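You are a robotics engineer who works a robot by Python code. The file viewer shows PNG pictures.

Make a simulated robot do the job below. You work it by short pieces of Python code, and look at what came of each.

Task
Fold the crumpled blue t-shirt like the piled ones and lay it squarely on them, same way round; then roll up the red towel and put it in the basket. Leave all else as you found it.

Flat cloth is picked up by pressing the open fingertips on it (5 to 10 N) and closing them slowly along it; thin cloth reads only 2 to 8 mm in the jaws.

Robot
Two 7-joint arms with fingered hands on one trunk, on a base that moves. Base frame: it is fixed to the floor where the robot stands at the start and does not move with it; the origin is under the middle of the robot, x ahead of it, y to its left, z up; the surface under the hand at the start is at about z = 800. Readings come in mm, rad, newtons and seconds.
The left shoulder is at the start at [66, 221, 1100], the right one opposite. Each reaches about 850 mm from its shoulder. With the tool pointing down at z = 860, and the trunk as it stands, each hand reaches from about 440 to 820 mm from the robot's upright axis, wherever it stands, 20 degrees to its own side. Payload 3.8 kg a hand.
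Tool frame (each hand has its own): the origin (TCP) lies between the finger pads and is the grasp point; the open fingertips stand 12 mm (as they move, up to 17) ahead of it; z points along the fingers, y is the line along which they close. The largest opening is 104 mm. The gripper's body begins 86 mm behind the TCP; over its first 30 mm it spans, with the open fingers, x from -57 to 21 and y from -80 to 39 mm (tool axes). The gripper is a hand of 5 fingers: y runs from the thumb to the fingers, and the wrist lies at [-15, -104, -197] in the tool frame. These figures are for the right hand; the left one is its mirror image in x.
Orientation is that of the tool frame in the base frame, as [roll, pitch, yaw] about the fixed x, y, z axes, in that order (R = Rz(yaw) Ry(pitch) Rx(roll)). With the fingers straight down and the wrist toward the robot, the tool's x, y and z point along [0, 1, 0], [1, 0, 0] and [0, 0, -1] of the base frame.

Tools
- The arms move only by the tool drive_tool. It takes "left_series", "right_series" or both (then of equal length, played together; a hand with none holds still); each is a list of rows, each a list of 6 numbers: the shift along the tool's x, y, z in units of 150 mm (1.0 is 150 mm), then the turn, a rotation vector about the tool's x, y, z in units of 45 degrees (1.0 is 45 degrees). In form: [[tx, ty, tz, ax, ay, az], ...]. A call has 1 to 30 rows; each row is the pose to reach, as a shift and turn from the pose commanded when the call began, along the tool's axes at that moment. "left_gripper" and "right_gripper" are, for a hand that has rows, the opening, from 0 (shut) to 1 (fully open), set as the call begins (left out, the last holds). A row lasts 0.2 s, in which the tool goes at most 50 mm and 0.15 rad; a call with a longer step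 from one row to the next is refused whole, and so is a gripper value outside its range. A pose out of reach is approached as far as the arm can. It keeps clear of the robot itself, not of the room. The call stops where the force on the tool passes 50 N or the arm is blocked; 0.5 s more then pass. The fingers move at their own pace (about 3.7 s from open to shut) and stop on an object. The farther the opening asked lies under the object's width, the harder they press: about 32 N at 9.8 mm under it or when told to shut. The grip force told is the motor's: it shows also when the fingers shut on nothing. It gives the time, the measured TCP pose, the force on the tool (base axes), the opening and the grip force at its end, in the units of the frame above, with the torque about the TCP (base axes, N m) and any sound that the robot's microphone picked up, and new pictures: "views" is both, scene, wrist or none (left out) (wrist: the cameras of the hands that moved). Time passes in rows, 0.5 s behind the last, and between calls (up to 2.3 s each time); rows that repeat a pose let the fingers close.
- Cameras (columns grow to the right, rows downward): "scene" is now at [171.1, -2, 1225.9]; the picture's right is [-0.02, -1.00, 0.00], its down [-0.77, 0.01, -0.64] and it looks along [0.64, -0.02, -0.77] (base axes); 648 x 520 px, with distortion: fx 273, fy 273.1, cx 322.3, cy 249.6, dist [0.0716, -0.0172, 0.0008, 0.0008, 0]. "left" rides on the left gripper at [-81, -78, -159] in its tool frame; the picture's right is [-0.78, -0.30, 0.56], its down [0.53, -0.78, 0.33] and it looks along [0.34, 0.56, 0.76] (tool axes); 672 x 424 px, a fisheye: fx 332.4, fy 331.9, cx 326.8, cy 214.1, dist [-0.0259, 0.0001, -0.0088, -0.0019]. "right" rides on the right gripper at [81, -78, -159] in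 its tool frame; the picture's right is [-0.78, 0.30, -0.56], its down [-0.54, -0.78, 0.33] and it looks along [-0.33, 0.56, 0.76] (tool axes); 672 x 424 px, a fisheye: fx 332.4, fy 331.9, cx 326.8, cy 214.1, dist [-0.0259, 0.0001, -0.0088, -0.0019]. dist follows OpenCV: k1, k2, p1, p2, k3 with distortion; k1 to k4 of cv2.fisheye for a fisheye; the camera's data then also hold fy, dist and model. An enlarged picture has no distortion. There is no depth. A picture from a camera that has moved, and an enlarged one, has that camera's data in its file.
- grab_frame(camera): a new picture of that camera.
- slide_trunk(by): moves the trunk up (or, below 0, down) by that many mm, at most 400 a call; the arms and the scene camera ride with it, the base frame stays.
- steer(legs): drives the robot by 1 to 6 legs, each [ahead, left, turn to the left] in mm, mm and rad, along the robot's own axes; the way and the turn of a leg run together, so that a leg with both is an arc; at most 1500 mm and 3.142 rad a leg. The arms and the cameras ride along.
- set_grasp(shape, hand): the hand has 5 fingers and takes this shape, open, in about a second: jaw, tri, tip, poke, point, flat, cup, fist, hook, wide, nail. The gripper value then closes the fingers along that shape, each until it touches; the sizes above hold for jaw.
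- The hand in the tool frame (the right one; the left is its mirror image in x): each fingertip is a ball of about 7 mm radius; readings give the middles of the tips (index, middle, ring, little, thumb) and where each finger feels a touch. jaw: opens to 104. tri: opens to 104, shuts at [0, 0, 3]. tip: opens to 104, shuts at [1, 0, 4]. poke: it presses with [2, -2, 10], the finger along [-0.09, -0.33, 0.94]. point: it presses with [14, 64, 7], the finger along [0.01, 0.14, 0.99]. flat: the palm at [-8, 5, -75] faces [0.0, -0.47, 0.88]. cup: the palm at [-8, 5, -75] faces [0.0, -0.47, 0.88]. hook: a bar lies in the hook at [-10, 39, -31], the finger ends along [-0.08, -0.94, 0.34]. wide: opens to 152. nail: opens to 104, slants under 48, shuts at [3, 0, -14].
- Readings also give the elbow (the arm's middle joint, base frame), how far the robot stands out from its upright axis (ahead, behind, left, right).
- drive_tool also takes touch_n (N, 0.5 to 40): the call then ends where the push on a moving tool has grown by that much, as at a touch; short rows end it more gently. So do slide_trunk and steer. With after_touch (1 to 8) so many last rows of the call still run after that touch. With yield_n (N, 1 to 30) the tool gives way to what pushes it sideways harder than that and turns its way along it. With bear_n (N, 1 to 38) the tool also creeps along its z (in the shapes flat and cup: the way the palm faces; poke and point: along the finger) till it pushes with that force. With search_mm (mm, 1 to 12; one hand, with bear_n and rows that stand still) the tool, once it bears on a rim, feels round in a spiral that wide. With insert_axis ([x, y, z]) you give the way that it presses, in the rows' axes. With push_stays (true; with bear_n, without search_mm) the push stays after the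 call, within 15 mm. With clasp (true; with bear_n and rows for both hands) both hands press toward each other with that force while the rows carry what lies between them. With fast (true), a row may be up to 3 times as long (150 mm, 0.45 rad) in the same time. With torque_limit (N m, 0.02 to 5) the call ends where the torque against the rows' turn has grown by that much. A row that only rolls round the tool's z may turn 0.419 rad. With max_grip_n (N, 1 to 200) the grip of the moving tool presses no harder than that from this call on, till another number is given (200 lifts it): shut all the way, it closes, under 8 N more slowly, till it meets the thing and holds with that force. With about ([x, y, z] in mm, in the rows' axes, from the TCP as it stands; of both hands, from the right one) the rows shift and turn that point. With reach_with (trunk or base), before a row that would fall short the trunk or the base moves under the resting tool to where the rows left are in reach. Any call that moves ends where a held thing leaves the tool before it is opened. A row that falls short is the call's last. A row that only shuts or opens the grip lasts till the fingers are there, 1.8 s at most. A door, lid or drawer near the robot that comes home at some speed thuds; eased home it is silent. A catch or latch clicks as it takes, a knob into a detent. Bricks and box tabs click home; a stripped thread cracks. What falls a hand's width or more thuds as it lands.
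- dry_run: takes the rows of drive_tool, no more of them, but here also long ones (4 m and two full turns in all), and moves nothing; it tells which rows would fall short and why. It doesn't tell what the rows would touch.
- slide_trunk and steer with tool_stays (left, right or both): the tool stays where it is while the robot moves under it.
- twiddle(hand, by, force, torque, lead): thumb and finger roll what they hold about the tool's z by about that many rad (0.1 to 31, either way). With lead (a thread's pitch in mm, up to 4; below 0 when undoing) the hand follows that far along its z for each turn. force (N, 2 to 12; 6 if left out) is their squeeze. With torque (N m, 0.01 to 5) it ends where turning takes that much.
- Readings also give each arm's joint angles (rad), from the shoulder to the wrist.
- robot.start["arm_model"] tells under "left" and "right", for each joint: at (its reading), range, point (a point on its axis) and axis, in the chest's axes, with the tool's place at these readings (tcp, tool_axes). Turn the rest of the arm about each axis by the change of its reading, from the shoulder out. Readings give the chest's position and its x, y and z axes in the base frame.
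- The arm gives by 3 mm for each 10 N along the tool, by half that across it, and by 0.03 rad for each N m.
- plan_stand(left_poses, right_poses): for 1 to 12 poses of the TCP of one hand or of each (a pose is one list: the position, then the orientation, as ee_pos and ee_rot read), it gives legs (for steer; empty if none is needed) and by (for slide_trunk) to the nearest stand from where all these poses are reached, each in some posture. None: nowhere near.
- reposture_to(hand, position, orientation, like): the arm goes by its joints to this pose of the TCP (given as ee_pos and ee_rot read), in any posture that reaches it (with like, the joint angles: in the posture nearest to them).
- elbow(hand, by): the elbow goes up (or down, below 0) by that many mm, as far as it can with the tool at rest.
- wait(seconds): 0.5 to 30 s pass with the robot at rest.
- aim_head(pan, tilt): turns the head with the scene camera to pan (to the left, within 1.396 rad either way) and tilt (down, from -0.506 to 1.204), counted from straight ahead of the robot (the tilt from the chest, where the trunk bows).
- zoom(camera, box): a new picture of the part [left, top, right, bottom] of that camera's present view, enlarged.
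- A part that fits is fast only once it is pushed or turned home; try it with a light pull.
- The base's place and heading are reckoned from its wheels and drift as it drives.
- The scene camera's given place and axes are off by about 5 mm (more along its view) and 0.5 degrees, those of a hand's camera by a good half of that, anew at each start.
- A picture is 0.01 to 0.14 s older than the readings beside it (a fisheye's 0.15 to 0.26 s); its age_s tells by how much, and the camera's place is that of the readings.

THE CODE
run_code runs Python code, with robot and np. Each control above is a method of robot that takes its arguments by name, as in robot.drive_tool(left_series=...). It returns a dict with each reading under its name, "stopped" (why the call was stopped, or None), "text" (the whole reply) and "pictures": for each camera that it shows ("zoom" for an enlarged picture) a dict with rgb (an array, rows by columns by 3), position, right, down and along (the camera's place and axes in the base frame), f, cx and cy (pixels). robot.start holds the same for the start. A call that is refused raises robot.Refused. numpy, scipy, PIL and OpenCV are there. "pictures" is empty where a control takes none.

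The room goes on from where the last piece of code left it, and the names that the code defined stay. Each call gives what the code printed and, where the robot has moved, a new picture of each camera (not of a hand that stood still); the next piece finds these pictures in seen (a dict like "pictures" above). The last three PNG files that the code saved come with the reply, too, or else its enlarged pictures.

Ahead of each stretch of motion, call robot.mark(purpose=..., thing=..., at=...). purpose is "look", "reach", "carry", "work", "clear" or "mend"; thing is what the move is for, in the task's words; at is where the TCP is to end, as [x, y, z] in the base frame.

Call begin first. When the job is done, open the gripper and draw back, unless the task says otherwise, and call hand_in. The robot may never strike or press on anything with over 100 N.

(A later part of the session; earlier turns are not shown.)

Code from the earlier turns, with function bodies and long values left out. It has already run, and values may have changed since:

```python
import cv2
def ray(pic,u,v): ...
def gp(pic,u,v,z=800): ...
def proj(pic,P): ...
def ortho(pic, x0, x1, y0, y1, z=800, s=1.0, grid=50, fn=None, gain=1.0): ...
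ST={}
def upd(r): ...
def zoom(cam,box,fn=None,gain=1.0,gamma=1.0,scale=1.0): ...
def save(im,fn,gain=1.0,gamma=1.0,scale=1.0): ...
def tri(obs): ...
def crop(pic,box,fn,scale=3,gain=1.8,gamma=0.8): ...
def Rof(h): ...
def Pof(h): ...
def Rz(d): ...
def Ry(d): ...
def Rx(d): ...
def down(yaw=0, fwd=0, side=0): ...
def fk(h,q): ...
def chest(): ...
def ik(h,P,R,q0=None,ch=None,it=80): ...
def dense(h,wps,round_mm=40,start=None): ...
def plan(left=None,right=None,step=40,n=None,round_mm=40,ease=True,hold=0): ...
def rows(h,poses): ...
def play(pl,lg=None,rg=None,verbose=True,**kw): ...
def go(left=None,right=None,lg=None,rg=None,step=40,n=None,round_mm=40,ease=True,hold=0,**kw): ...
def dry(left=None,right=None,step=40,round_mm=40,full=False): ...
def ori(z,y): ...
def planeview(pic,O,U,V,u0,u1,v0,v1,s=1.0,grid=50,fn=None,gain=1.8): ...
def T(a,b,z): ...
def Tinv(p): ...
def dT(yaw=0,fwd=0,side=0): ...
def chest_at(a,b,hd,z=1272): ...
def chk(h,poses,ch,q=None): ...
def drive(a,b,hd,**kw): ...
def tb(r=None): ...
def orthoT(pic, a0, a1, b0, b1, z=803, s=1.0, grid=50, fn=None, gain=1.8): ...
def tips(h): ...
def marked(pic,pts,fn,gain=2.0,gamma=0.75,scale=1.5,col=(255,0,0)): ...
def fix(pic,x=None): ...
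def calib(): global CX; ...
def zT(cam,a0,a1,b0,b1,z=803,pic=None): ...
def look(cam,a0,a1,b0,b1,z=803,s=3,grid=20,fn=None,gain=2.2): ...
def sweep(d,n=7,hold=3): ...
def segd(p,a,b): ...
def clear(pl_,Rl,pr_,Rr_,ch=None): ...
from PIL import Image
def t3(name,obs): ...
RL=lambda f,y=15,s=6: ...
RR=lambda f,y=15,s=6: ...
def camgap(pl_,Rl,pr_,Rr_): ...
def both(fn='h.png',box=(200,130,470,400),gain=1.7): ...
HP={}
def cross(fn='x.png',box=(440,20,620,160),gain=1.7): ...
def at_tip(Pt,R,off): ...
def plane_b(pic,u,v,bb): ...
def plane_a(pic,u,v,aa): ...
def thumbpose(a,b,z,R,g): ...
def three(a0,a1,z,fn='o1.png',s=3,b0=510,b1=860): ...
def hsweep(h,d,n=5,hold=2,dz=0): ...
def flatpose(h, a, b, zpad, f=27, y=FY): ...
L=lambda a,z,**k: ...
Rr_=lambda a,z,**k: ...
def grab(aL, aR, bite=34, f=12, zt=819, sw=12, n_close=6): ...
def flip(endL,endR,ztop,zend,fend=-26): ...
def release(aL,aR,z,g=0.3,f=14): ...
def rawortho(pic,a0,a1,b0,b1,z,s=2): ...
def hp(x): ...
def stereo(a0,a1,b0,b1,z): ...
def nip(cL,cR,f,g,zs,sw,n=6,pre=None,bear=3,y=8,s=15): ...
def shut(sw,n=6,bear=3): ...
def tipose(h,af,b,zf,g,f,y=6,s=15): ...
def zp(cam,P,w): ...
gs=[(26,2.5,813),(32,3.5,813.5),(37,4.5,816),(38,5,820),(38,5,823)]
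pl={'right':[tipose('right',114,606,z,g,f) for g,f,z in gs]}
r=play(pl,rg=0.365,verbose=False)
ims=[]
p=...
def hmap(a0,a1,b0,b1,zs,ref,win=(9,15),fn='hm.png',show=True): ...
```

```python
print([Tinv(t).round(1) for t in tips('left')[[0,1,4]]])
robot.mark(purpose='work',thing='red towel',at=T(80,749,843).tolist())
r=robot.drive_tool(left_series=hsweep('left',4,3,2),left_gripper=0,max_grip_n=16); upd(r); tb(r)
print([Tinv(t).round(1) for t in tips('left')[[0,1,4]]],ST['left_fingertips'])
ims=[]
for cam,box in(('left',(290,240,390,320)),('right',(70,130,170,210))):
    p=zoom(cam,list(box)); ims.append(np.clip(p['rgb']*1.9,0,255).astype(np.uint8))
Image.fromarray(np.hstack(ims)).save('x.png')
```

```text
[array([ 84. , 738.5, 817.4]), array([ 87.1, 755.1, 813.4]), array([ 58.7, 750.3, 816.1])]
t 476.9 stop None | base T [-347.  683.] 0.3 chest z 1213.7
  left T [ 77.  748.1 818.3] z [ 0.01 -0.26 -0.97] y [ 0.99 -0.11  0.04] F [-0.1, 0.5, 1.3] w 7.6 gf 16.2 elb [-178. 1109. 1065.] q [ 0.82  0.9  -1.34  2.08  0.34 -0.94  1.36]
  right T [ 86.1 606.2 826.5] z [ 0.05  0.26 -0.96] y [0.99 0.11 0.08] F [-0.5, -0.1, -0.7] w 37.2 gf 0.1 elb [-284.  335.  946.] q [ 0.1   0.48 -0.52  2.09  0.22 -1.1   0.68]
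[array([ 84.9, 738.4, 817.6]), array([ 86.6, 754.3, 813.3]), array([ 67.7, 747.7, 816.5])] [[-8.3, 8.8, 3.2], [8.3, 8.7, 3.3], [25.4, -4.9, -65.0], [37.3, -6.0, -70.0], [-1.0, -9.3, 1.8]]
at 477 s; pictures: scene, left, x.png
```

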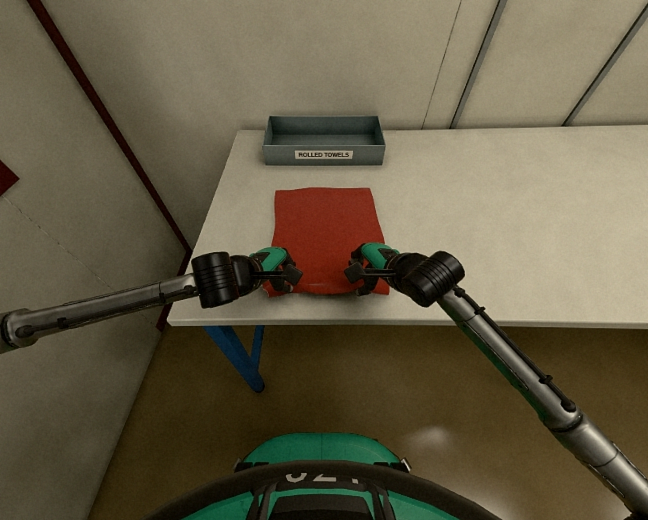

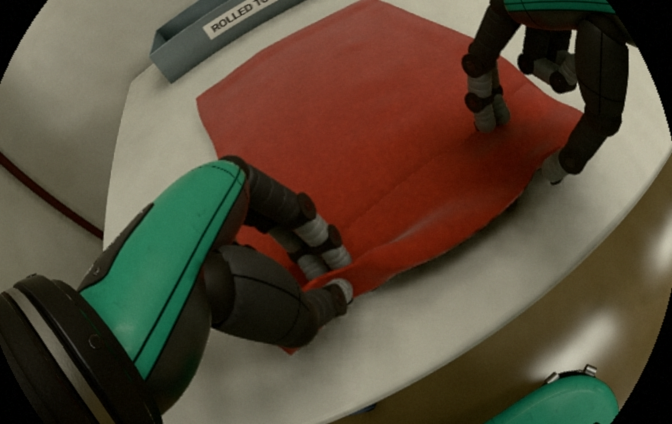

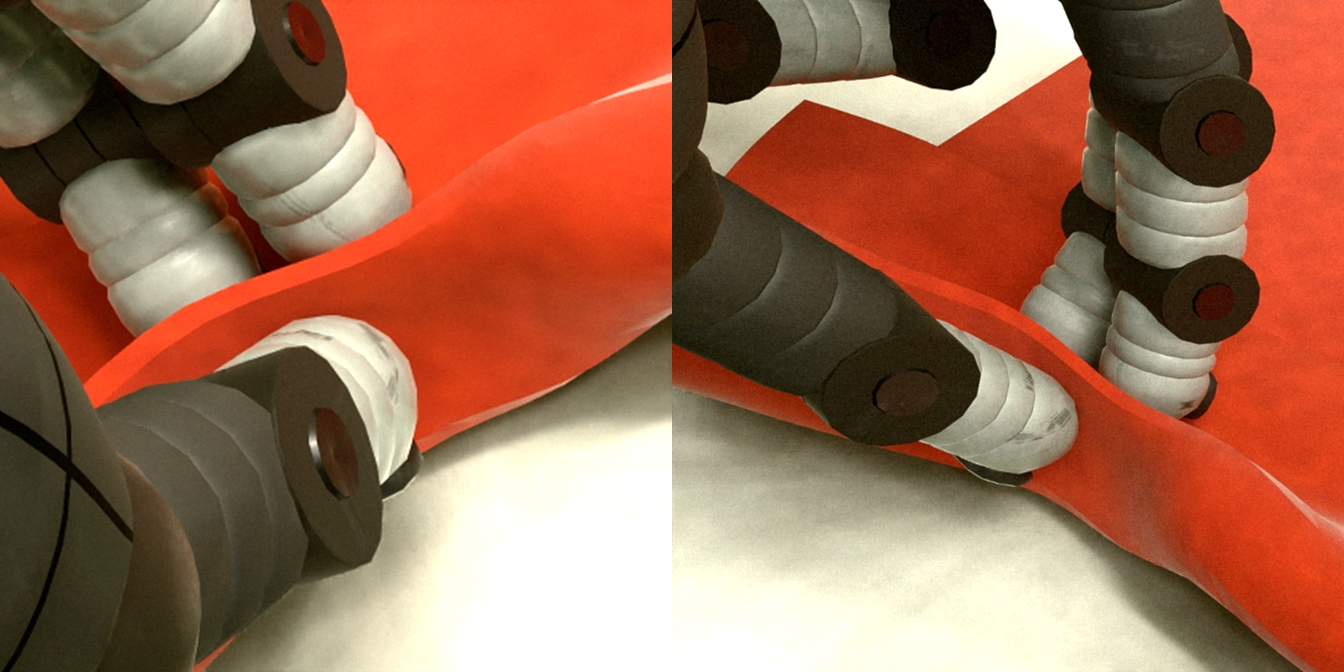

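```python
wl=[(T(82,748,846),RL(2,7,17))]; wr=[tipose('right',110,620,833,38,5,y=10,s=18)]
pl=plan(wl,wr,n=5); print(min(round(camgap(a[0],a[1],b[0],b[1])) for a,b in zip(pl['left'],pl['right'])))
r=play(pl,verbose=False); tb(r)
print([Tinv(t).round(1) for t in tips('right')[[0,1,4]]])
ims=[]
for cam,box in(('right',(150,150,390,380)),('left',(340,90,580,320))):
    p=zoom(cam,list(box)); ims.append(np.clip(p['rgb']*1.9,0,255).astype(np.uint8))
Image.fromarray(np.hstack(ims)).save('x.png')
three(30,150,815,fn='o2.png')
```

```text
86
t 478.3 stop None | base T [-347.  683.] 0.3 chest z 1213.4
  left T [ 81.6 748.2 845.9] z [-0.   -0.29 -0.96] y [ 0.99 -0.12  0.03] F [0.2, 0.4, -0.3] w 7.6 gf 16.6 elb [-176. 1118. 1079.] q [ 0.88  0.94 -1.33  2.12  0.44 -0.93  1.34]
  right T [ 83.5 619.7 837.5] z [ 0.03  0.32 -0.95] y [0.98 0.17 0.09] F [-0.4, -0.3, -0.2] w 37.2 gf 0.0 elb [-281.  330.  948.] q [ 0.12  0.5  -0.51  2.1   0.33 -1.06  0.63]
[array([107.8, 632.7, 838.5]), array([110.7, 616.5, 832.9]), array([ 57.1, 616.4, 832.5])]
at 478 s; pictures: scene, right, left, x.png, o2.png
```

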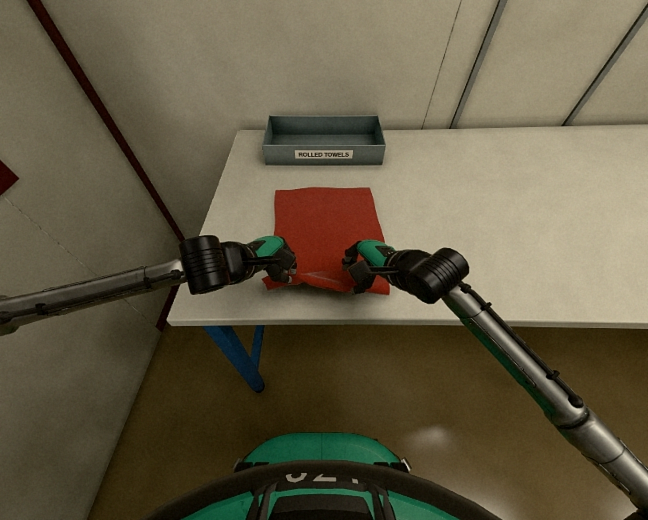

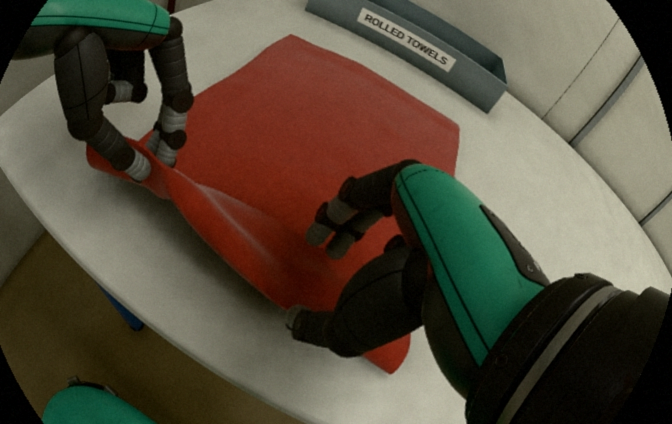

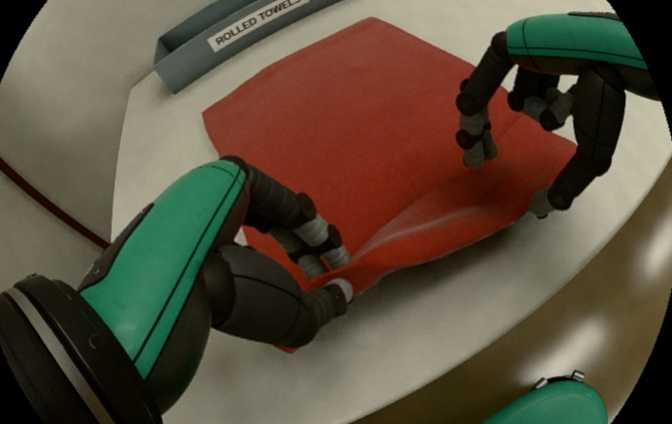

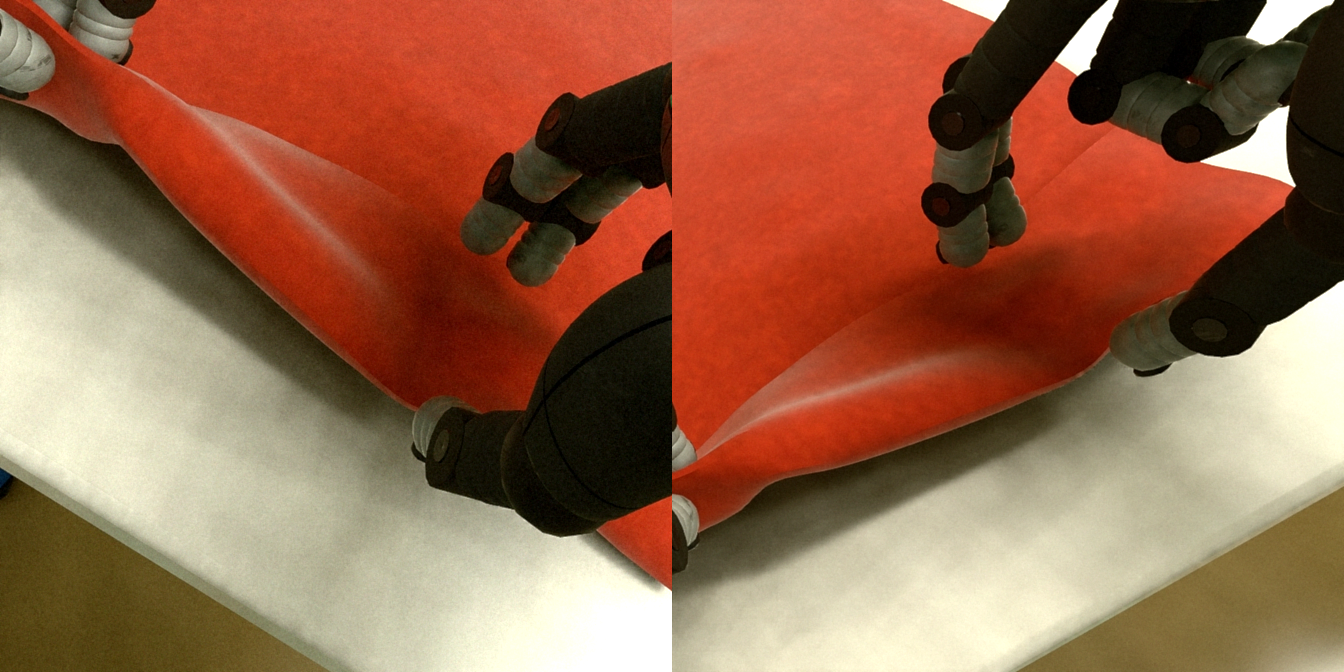

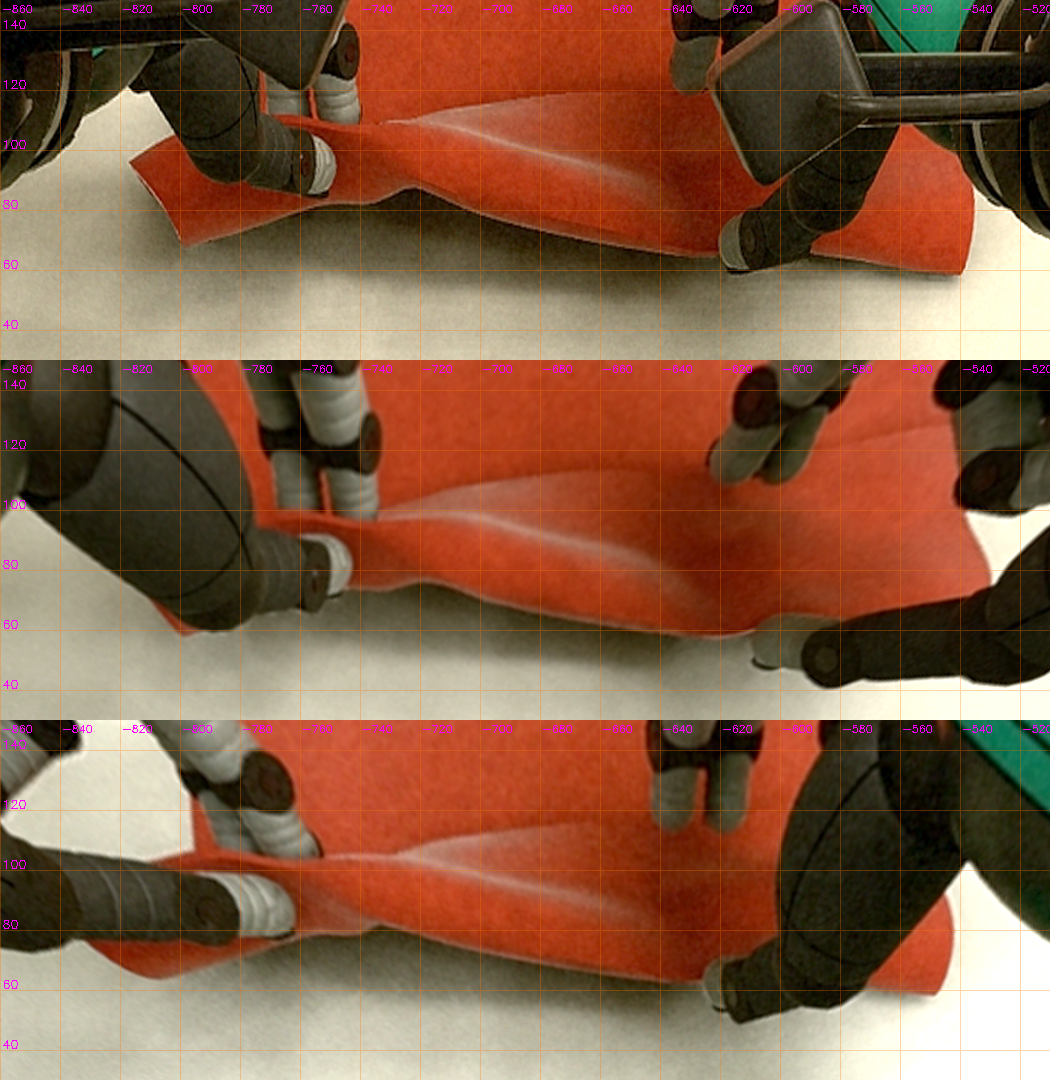

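```python
wl=[(T(92,745,868),RL(2,7,17))]
pl=plan(wl,None,n=3); print(min(round(camgap(a[0],a[1],Pof('right'),Rof('right'))) for a in pl['left']))
r=play(pl,verbose=False); tb(r)
ims=[]
for cam,box in(('right',(150,150,390,380)),('left',(340,90,580,320))):
    p=zoom(cam,list(box)); ims.append(np.clip(p['rgb']*1.9,0,255).astype(np.uint8))
Image.fromarray(np.hstack(ims)).save('x.png')
three(30,150,815,fn='o2.png')
```

```text
98
t 479.3 stop None | base T [-347.  683.] 0.3 chest z 1213.4
  left T [ 91.7 745.4 868.6] z [-0.   -0.3  -0.95] y [ 0.99 -0.12  0.03] F [0.0, 0.3, -0.5] w 7.6 gf 16.1 elb [-169. 1118. 1086.] q [ 0.92  0.94 -1.3   2.12  0.52 -0.95  1.3 ]
  right T [ 83.4 619.7 837.3] z [ 0.03  0.32 -0.95] y [0.98 0.17 0.09] F [-0.1, -0.2, -0.4] w 37.2 gf 0.1 elb [-281.  330.  948.] q [ 0.12  0.5  -0.51  2.1   0.33 -1.06  0.63]
at 479 s; pictures: scene, left, x.png, o2.png
```

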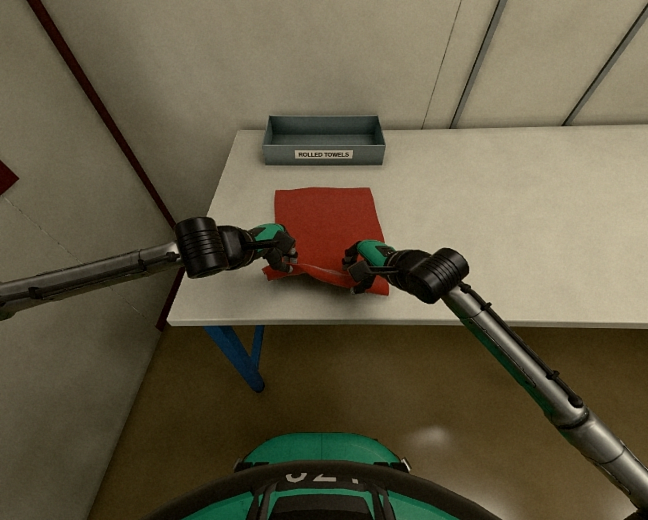

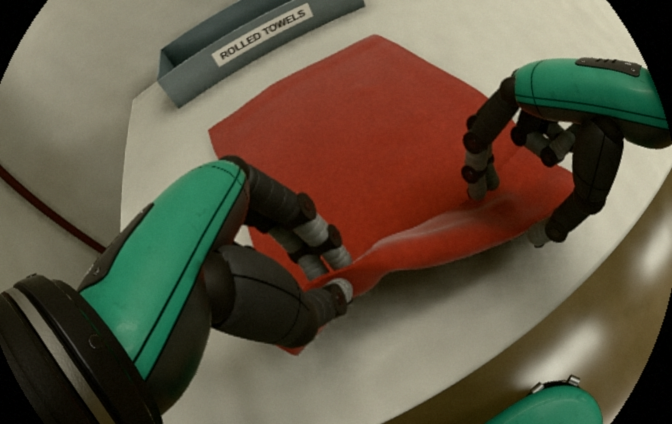

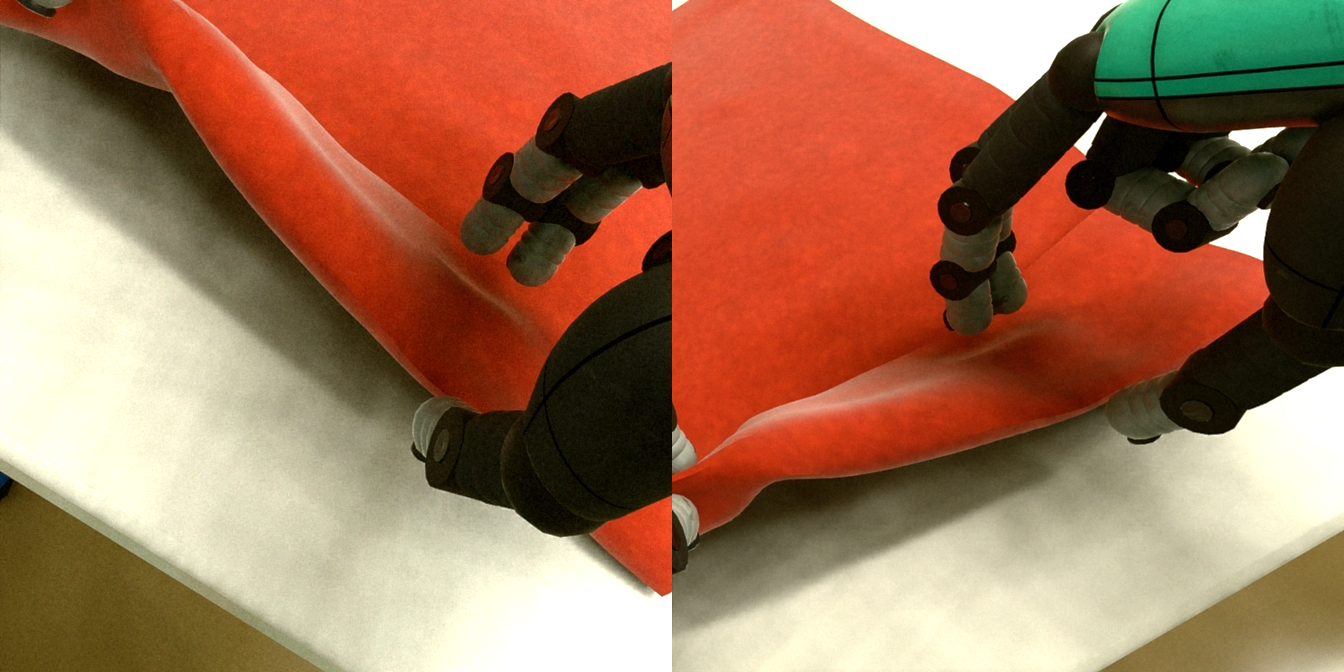

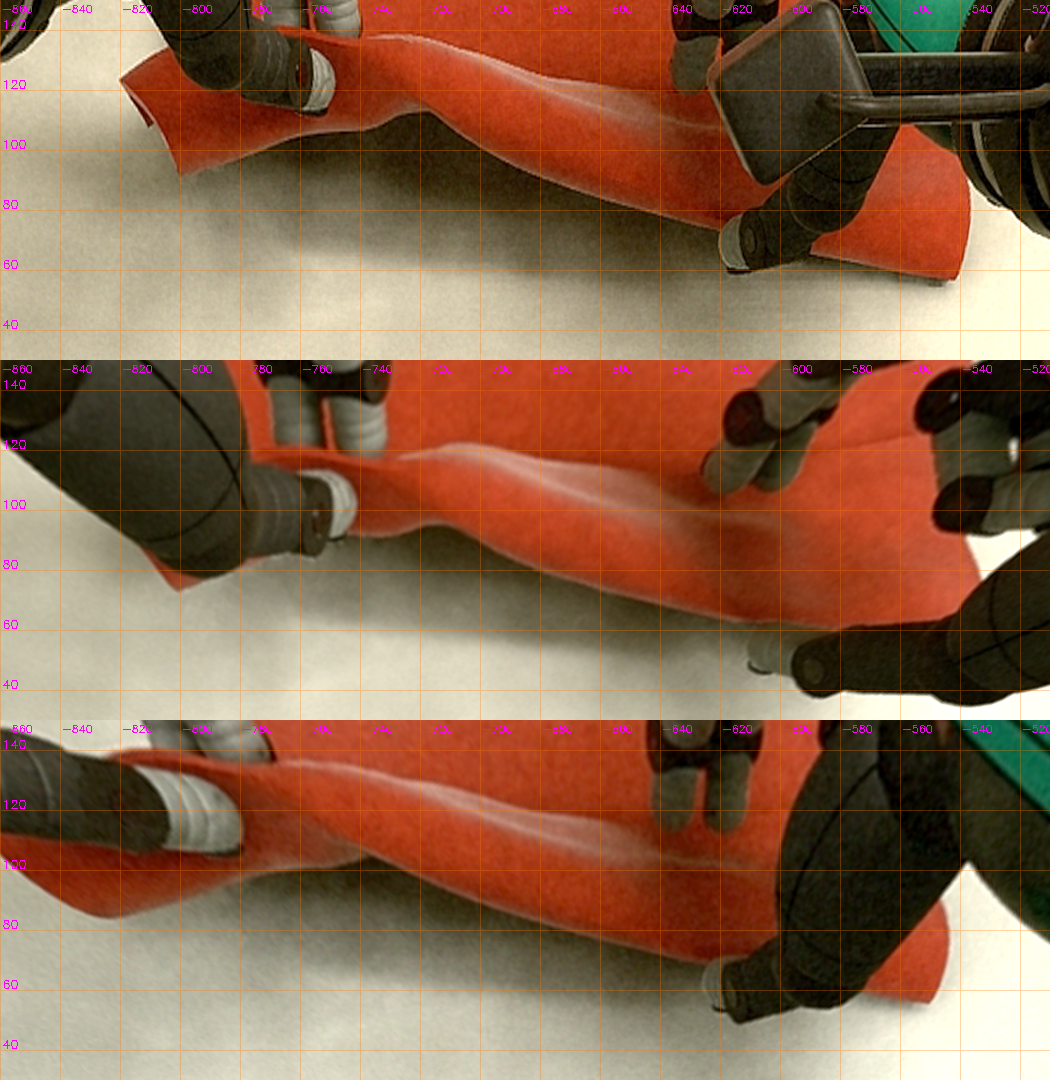

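```python
robot.mark(purpose='reach',thing='red towel',at=T(90,643,823).tolist())
wr=[tipose('right',119,636,836,44,5,y=6,s=20),tipose('right',119,643,828,44,5,y=5,s=21),tipose('right',119,643,816.5,44,5,y=5,s=21)]
pl=plan(None,wr,n=6,round_mm=5); print([round(camgap(Pof('left'),Rof('left'),b[0],b[1])) for b in pl['right']])
r=play(pl,rg=0.42,verbose=False); tb(r)
print([Tinv(t).round(1) for t in tips('right')[[0,1,4]]])
ims=[]
for cam,box in(('right',(190,170,390,370)),('left',(370,120,570,320))):
    p=zoom(cam,list(box)); ims.append(np.clip(p['rgb']*1.9,0,255).astype(np.uint8))
Image.fromarray(np.hstack(ims)).save('x.png')
```

```text
[100, 93, 86, 84, 87, 89]
t 481.1 stop None | base T [-347.  683.] 0.3 chest z 1213.4
  left T [ 91.8 745.5 868.2] z [-0.   -0.3  -0.95] y [ 0.99 -0.12  0.03] F [0.1, 0.1, -0.1] w 7.6 gf 15.7 elb [-169. 1117. 1086.] q [ 0.92  0.94 -1.3   2.12  0.52 -0.95  1.3 ]
  right T [ 88.  643.7 821.6] z [ 0.05  0.37 -0.93] y [0.99 0.09 0.09] F [-0.4, -0.2, -0.1] w 42.2 gf 0.1 elb [-285.  355.  937.] q [ 0.1   0.4  -0.54  2.03  0.23 -1.02  0.7 ]
[array([115.9, 655.7, 823.8]), array([117.4, 639.2, 817.4]), array([ 58.3, 641.2, 815.8])]
at 481 s; pictures: scene, right, x.png
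```

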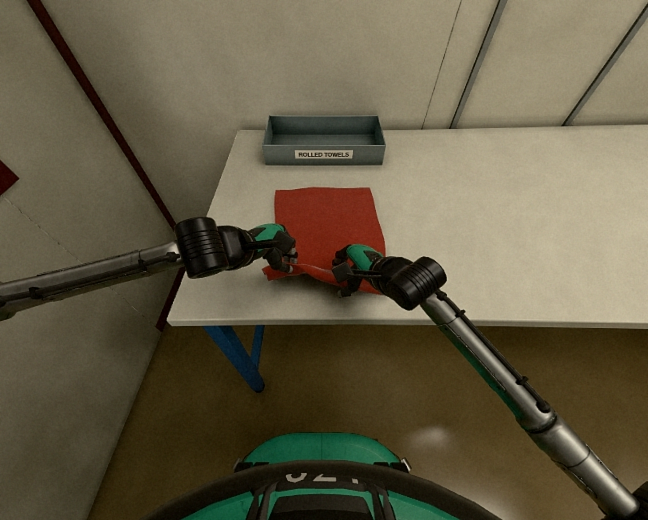

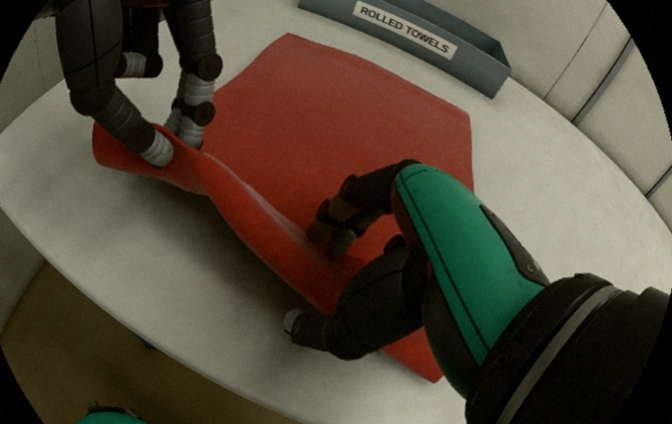

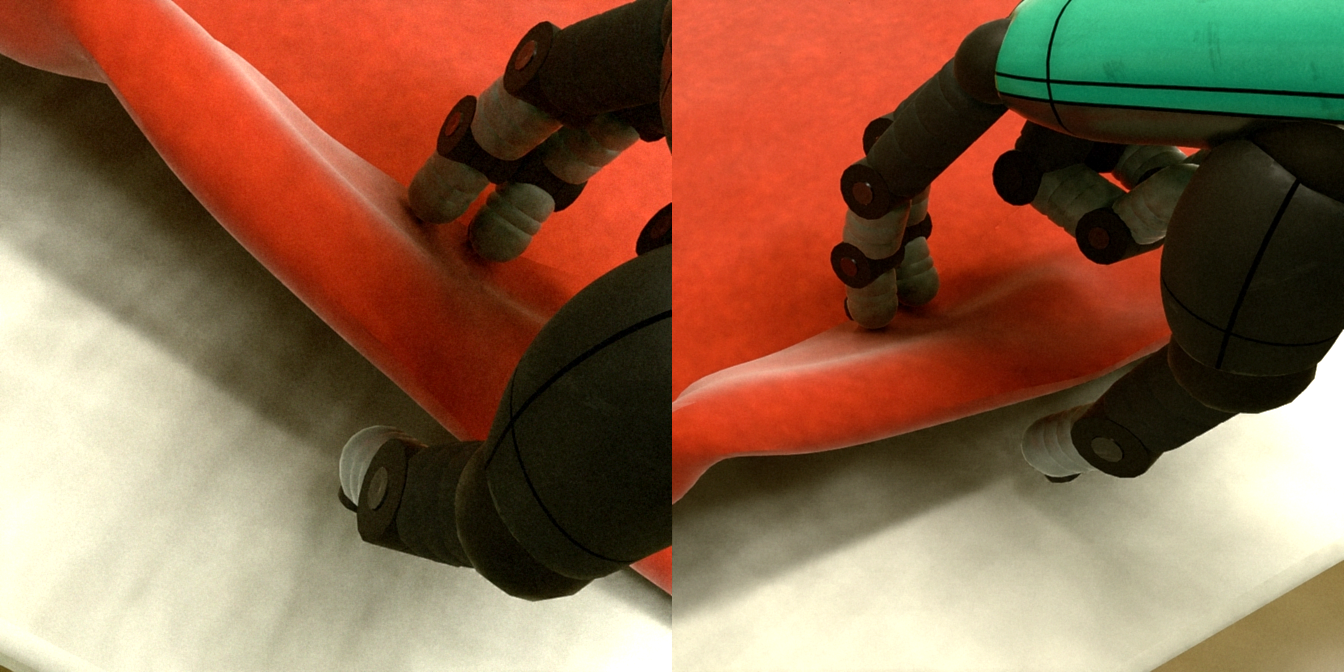

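```python
r=robot.drive_tool(right_series=hsweep('right',6,6,3,dz=1.0),right_gripper=0,max_grip_n=16); upd(r); tb(r)
print([Tinv(t).round(1) for t in tips('right')[[0,1,4]]],ST['right_fingertips'])
ims=[]
for cam,box in(('right',(210,190,380,360)),('left',(390,130,560,300))):
    p=zoom(cam,list(box)); ims.append(np.clip(p['rgb']*1.9,0,255).astype(np.uint8))
Image.fromarray(np.hstack(ims)).save('x.png')
```

```text
t 483.4 stop None | base T [-347.  683.] 0.3 chest z 1213.4
  left T [ 91.7 745.4 868.1] z [-0.   -0.3  -0.95] y [ 0.99 -0.12  0.03] F [-0.1, -0.2, -0.7] w 7.6 gf 16.0 elb [-169. 1117. 1086.] q [ 0.92  0.94 -1.3   2.12  0.52 -0.95  1.3 ]
  right T [ 94.  643.7 822.3] z [ 0.05  0.36 -0.93] y [0.99 0.09 0.09] F [0.0, -0.3, 0.7] w 0.0 gf 16.0 elb [-280.  357.  937.] q [ 0.12  0.4  -0.54  2.01  0.24 -1.02  0.7 ]
[array([ 98.1, 656.1, 821.7]), array([100.7, 640.1, 816. ]), array([ 84.1, 645.8, 817.4])] [[10.8, 5.2, 5.3], [-6.4, 5.7, 4.9], [-24.4, -6.9, -57.8], [-36.0, -8.3, -64.2], [1.4, -10.1, 4.8]]
at 483 s; pictures: scene, right, x.png
```

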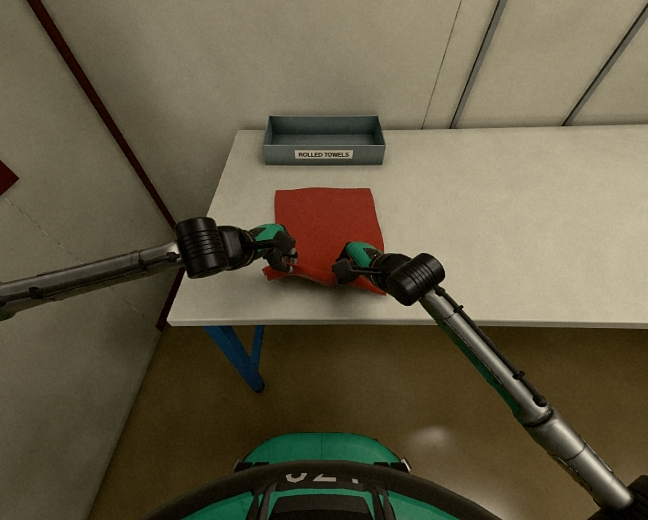

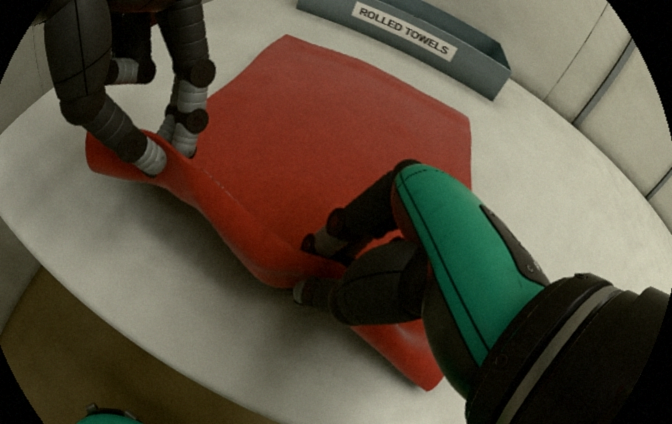

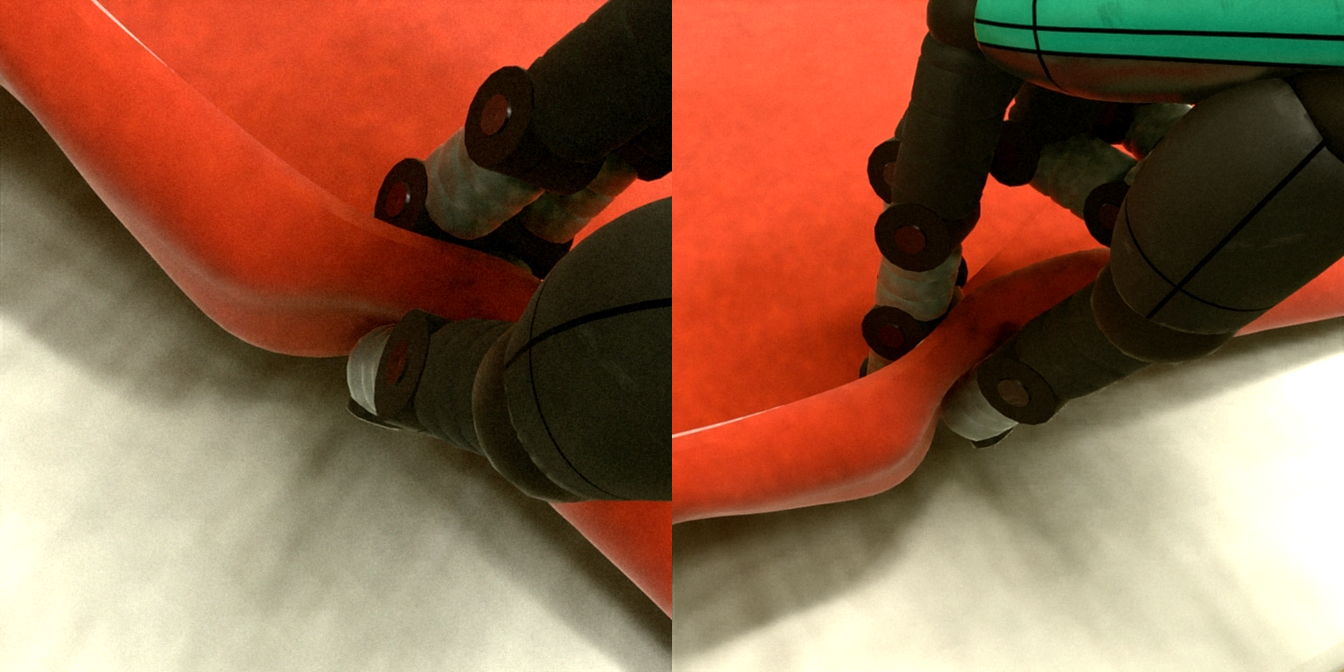

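```python
robot.mark(purpose='work',thing='red towel',at=T(103,641,858).tolist())
wl=[(T(92,747,864),RL(1,7,21))]; wr=[(T(104,641.5,860),RR(2,6,22))]
pl=plan(wl,wr,n=5); print([round(camgap(a[0],a[1],b[0],b[1])) for a,b in zip(pl['left'],pl['right'])])
r=play(pl,verbose=False); tb(r)
both('h0.png',(170,130,470,424))
three(30,170,845,fn='o2.png')
```

```text
[87, 86, 87, 89, 91]
t 484.9 stop None | base T [-347.  683.] 0.3 chest z 1213.4
  left T [ 92.3 746.3 864.2] z [-0.03 -0.36 -0.93] y [ 0.99 -0.12  0.02] F [0.2, -0.1, 0.1] w 7.6 gf 16.2 elb [-175. 1121. 1087.] q [ 0.9   0.96 -1.29  2.1   0.56 -0.87  1.29]
  right T [104.4 641.9 860.2] z [-0.    0.37 -0.93] y [0.99 0.1  0.03] F [-0.4, -0.3, -0.3] w 0.0 gf 15.9 elb [-254.  359.  941.] q [ 0.22  0.39 -0.51  2.04  0.34 -1.18  0.69]
at 485 s; pictures: scene, right, left, h0.png, o2.png
```

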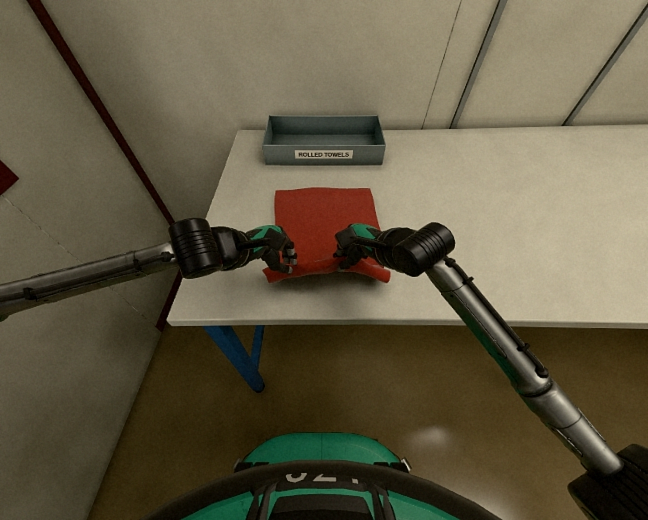

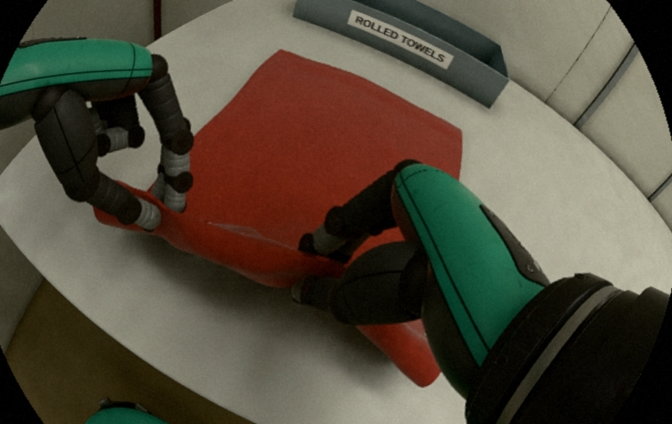

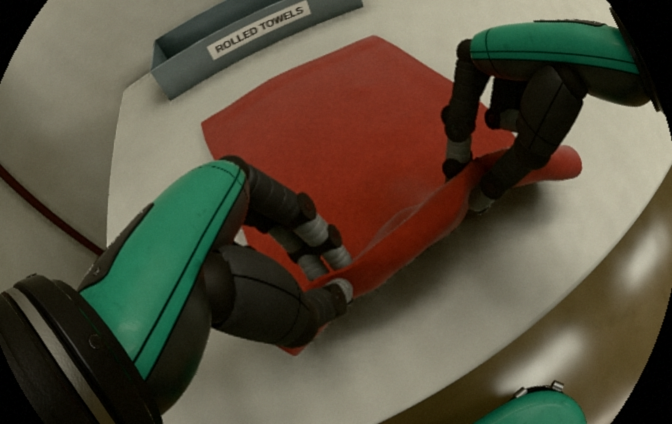

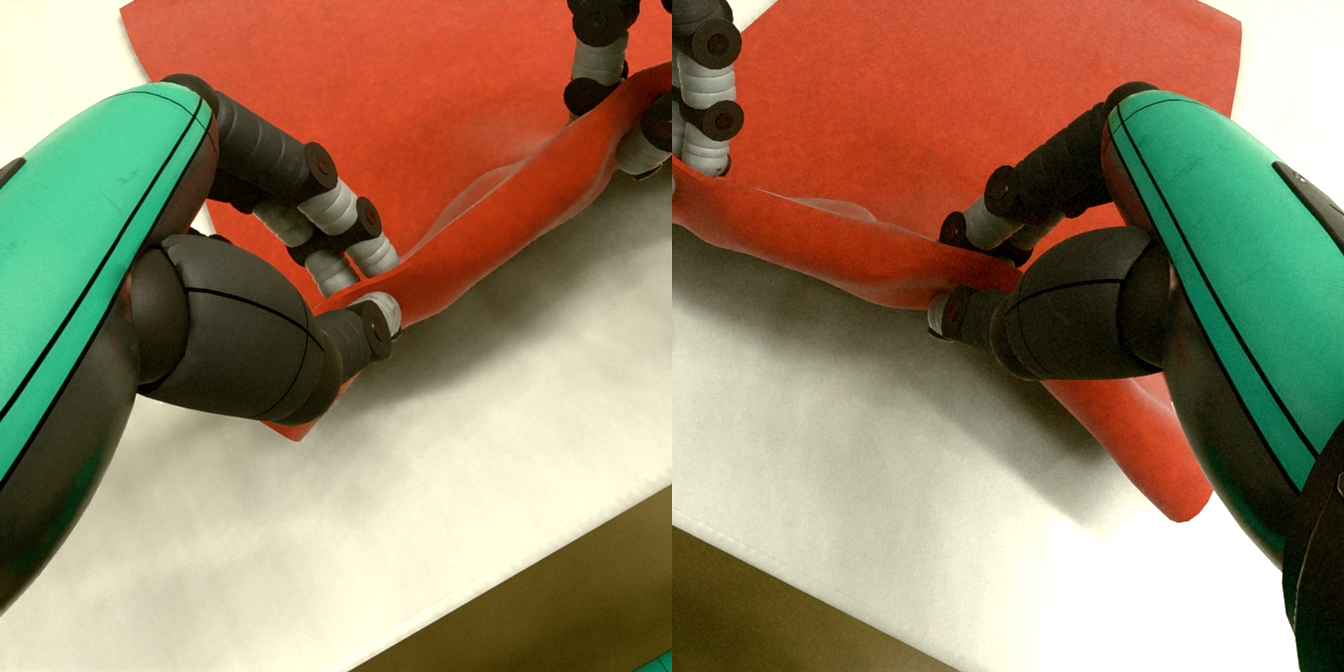

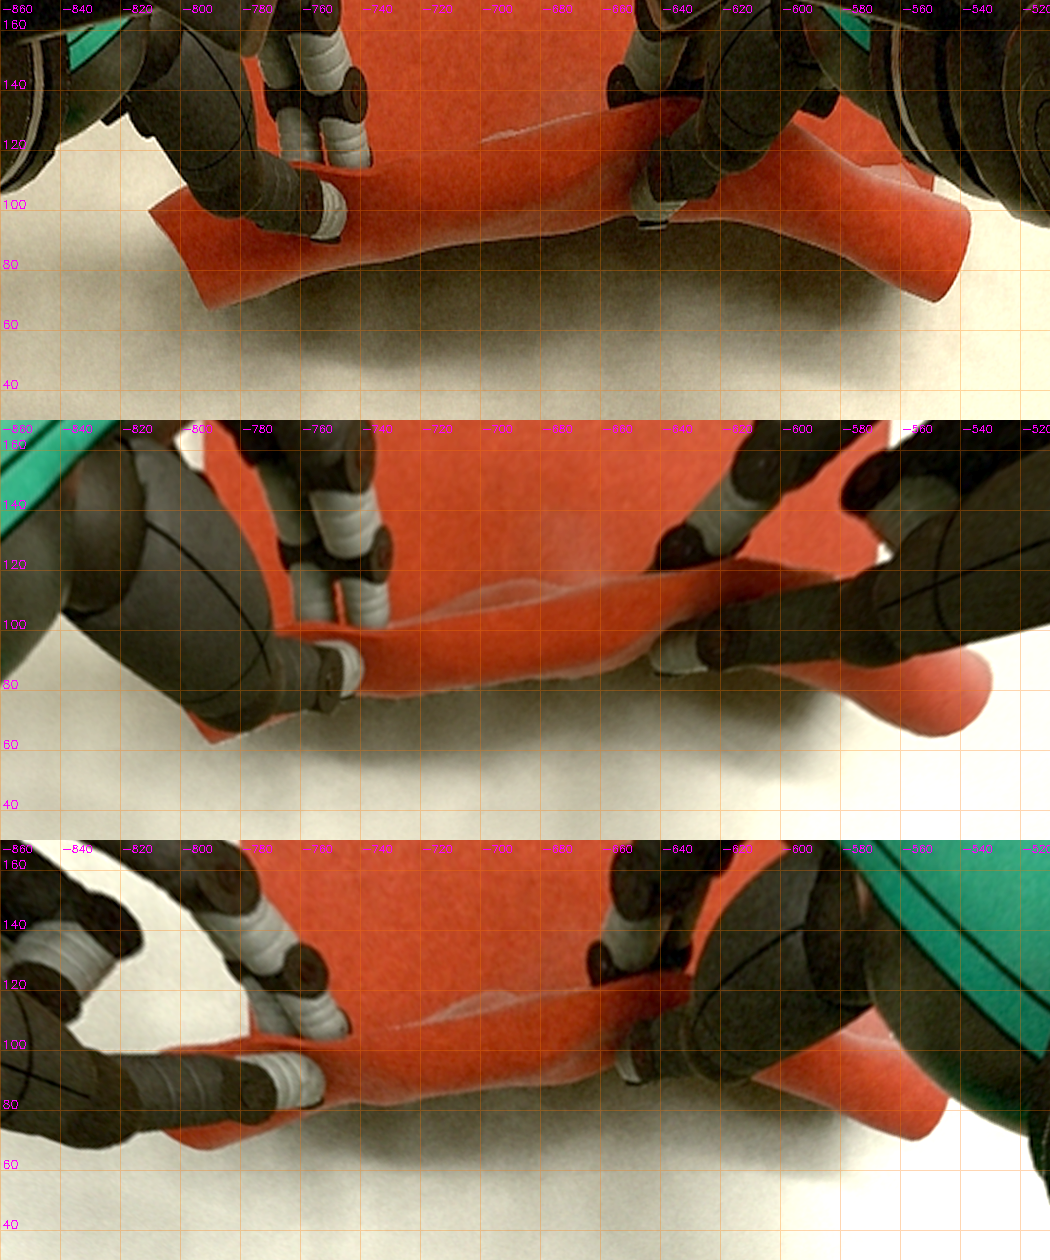

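```python
ims=[]
for cam,box in(('scene',(350,245,400,295)),('scene',(255,245,305,295)),('right',(340,290,460,410)),('left',(480,110,600,230))):
    p=zoom(cam,list(box)); ims.append(cv2.resize(np.clip(p['rgb']*1.9,0,255).astype(np.uint8),(650,650))); HP['e%d'%len(ims)]=p
Image.fromarray(np.vstack([np.hstack(ims[1::-1]),np.hstack(ims[:1:-1])])).save('x.png')
```

```text
at 485 s; pictures: x.png
```

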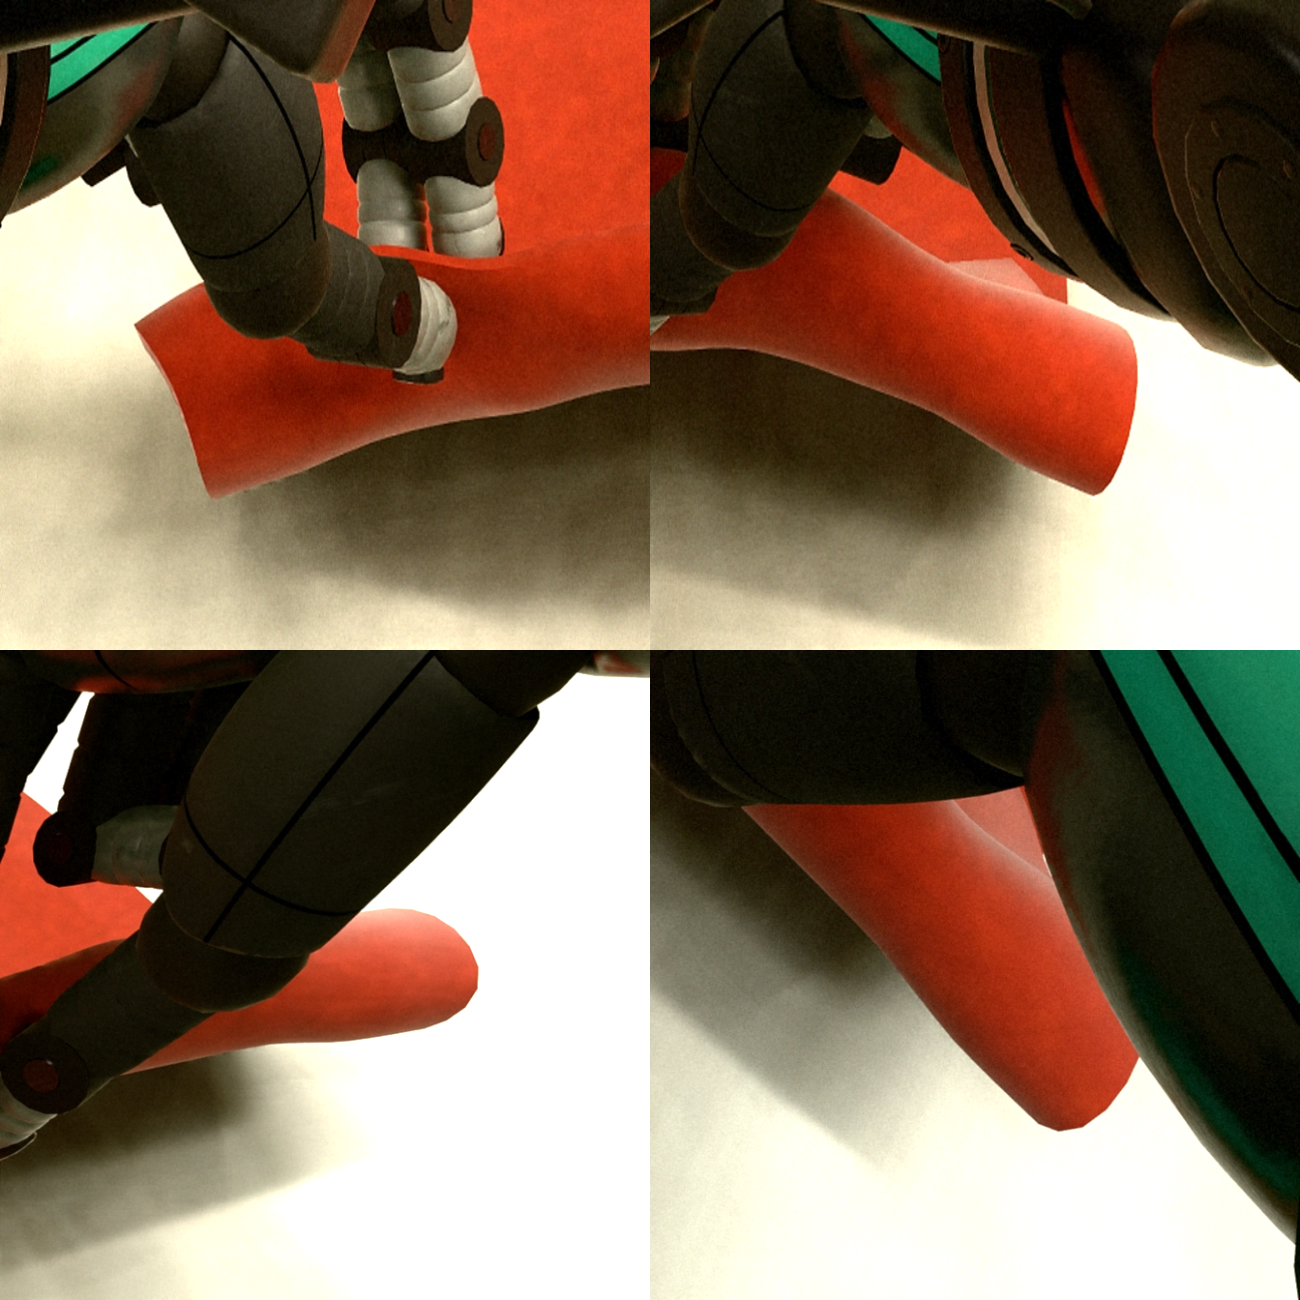

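```python
wl=[(T(104,746.5,889),RL(-16,9,19))]; wr=[(T(117,642,887),RR(-16,12,19))]
print(dry(wl,wr,20)['text'][:40])
pl=plan(wl,wr,n=5); print([round(camgap(a[0],a[1],b[0],b[1])) for a,b in zip(pl['left'],pl['right'])])
r=play(pl,verbose=False); tb(r)
both('h0.png',(170,130,470,424))
three(50,190,865,fn='o2.png')
```

```text
dry 8 rows: every row is in reach
left fingertips at the last pose, as now bent (base frame): [[353.0, 342.0, 886.0], [353.0, 359.0, 881.0], [360.0, 396.0, 942.0], [361.0, 409.0, 943.0], [337.0, 351.0, 889.0]]
right fingertips at the last pose, as now bent (base frame): [[364.0, 261.0, 884.0], [368.0, 244.0, 878.0], [385.0, 206.0, 940.0], [389.0, 194.0, 941.0], [352.0, 247.0, 885.0]]
every row is in reach
left fingertips at
[87, 82, 75, 69, 66]
t 486.5 stop None | base T [-347.  683.] 0.3 chest z 1213.4
  left T [104.2 746.9 888.9] z [-0.31 -0.28 -0.91] y [ 0.95 -0.15 -0.28] F [0.2, 0.2, -0.5] w 7.2 gf 16.2 elb [-131. 1096. 1103.] q [ 1.09  0.83 -1.27  1.91  1.06 -1.12  1.04]
  right T [116.2 642.3 886.8] z [-0.32  0.27 -0.91] y [ 0.94  0.2  -0.27] F [-0.6, 0.1, -0.9] w 0.0 gf 15.8 elb [-170.  384.  967.] q [ 0.53  0.3  -0.52  1.82  0.61 -1.57  0.6 ]
at 487 s; pictures: scene, right, left, h0.png, o2.png
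```

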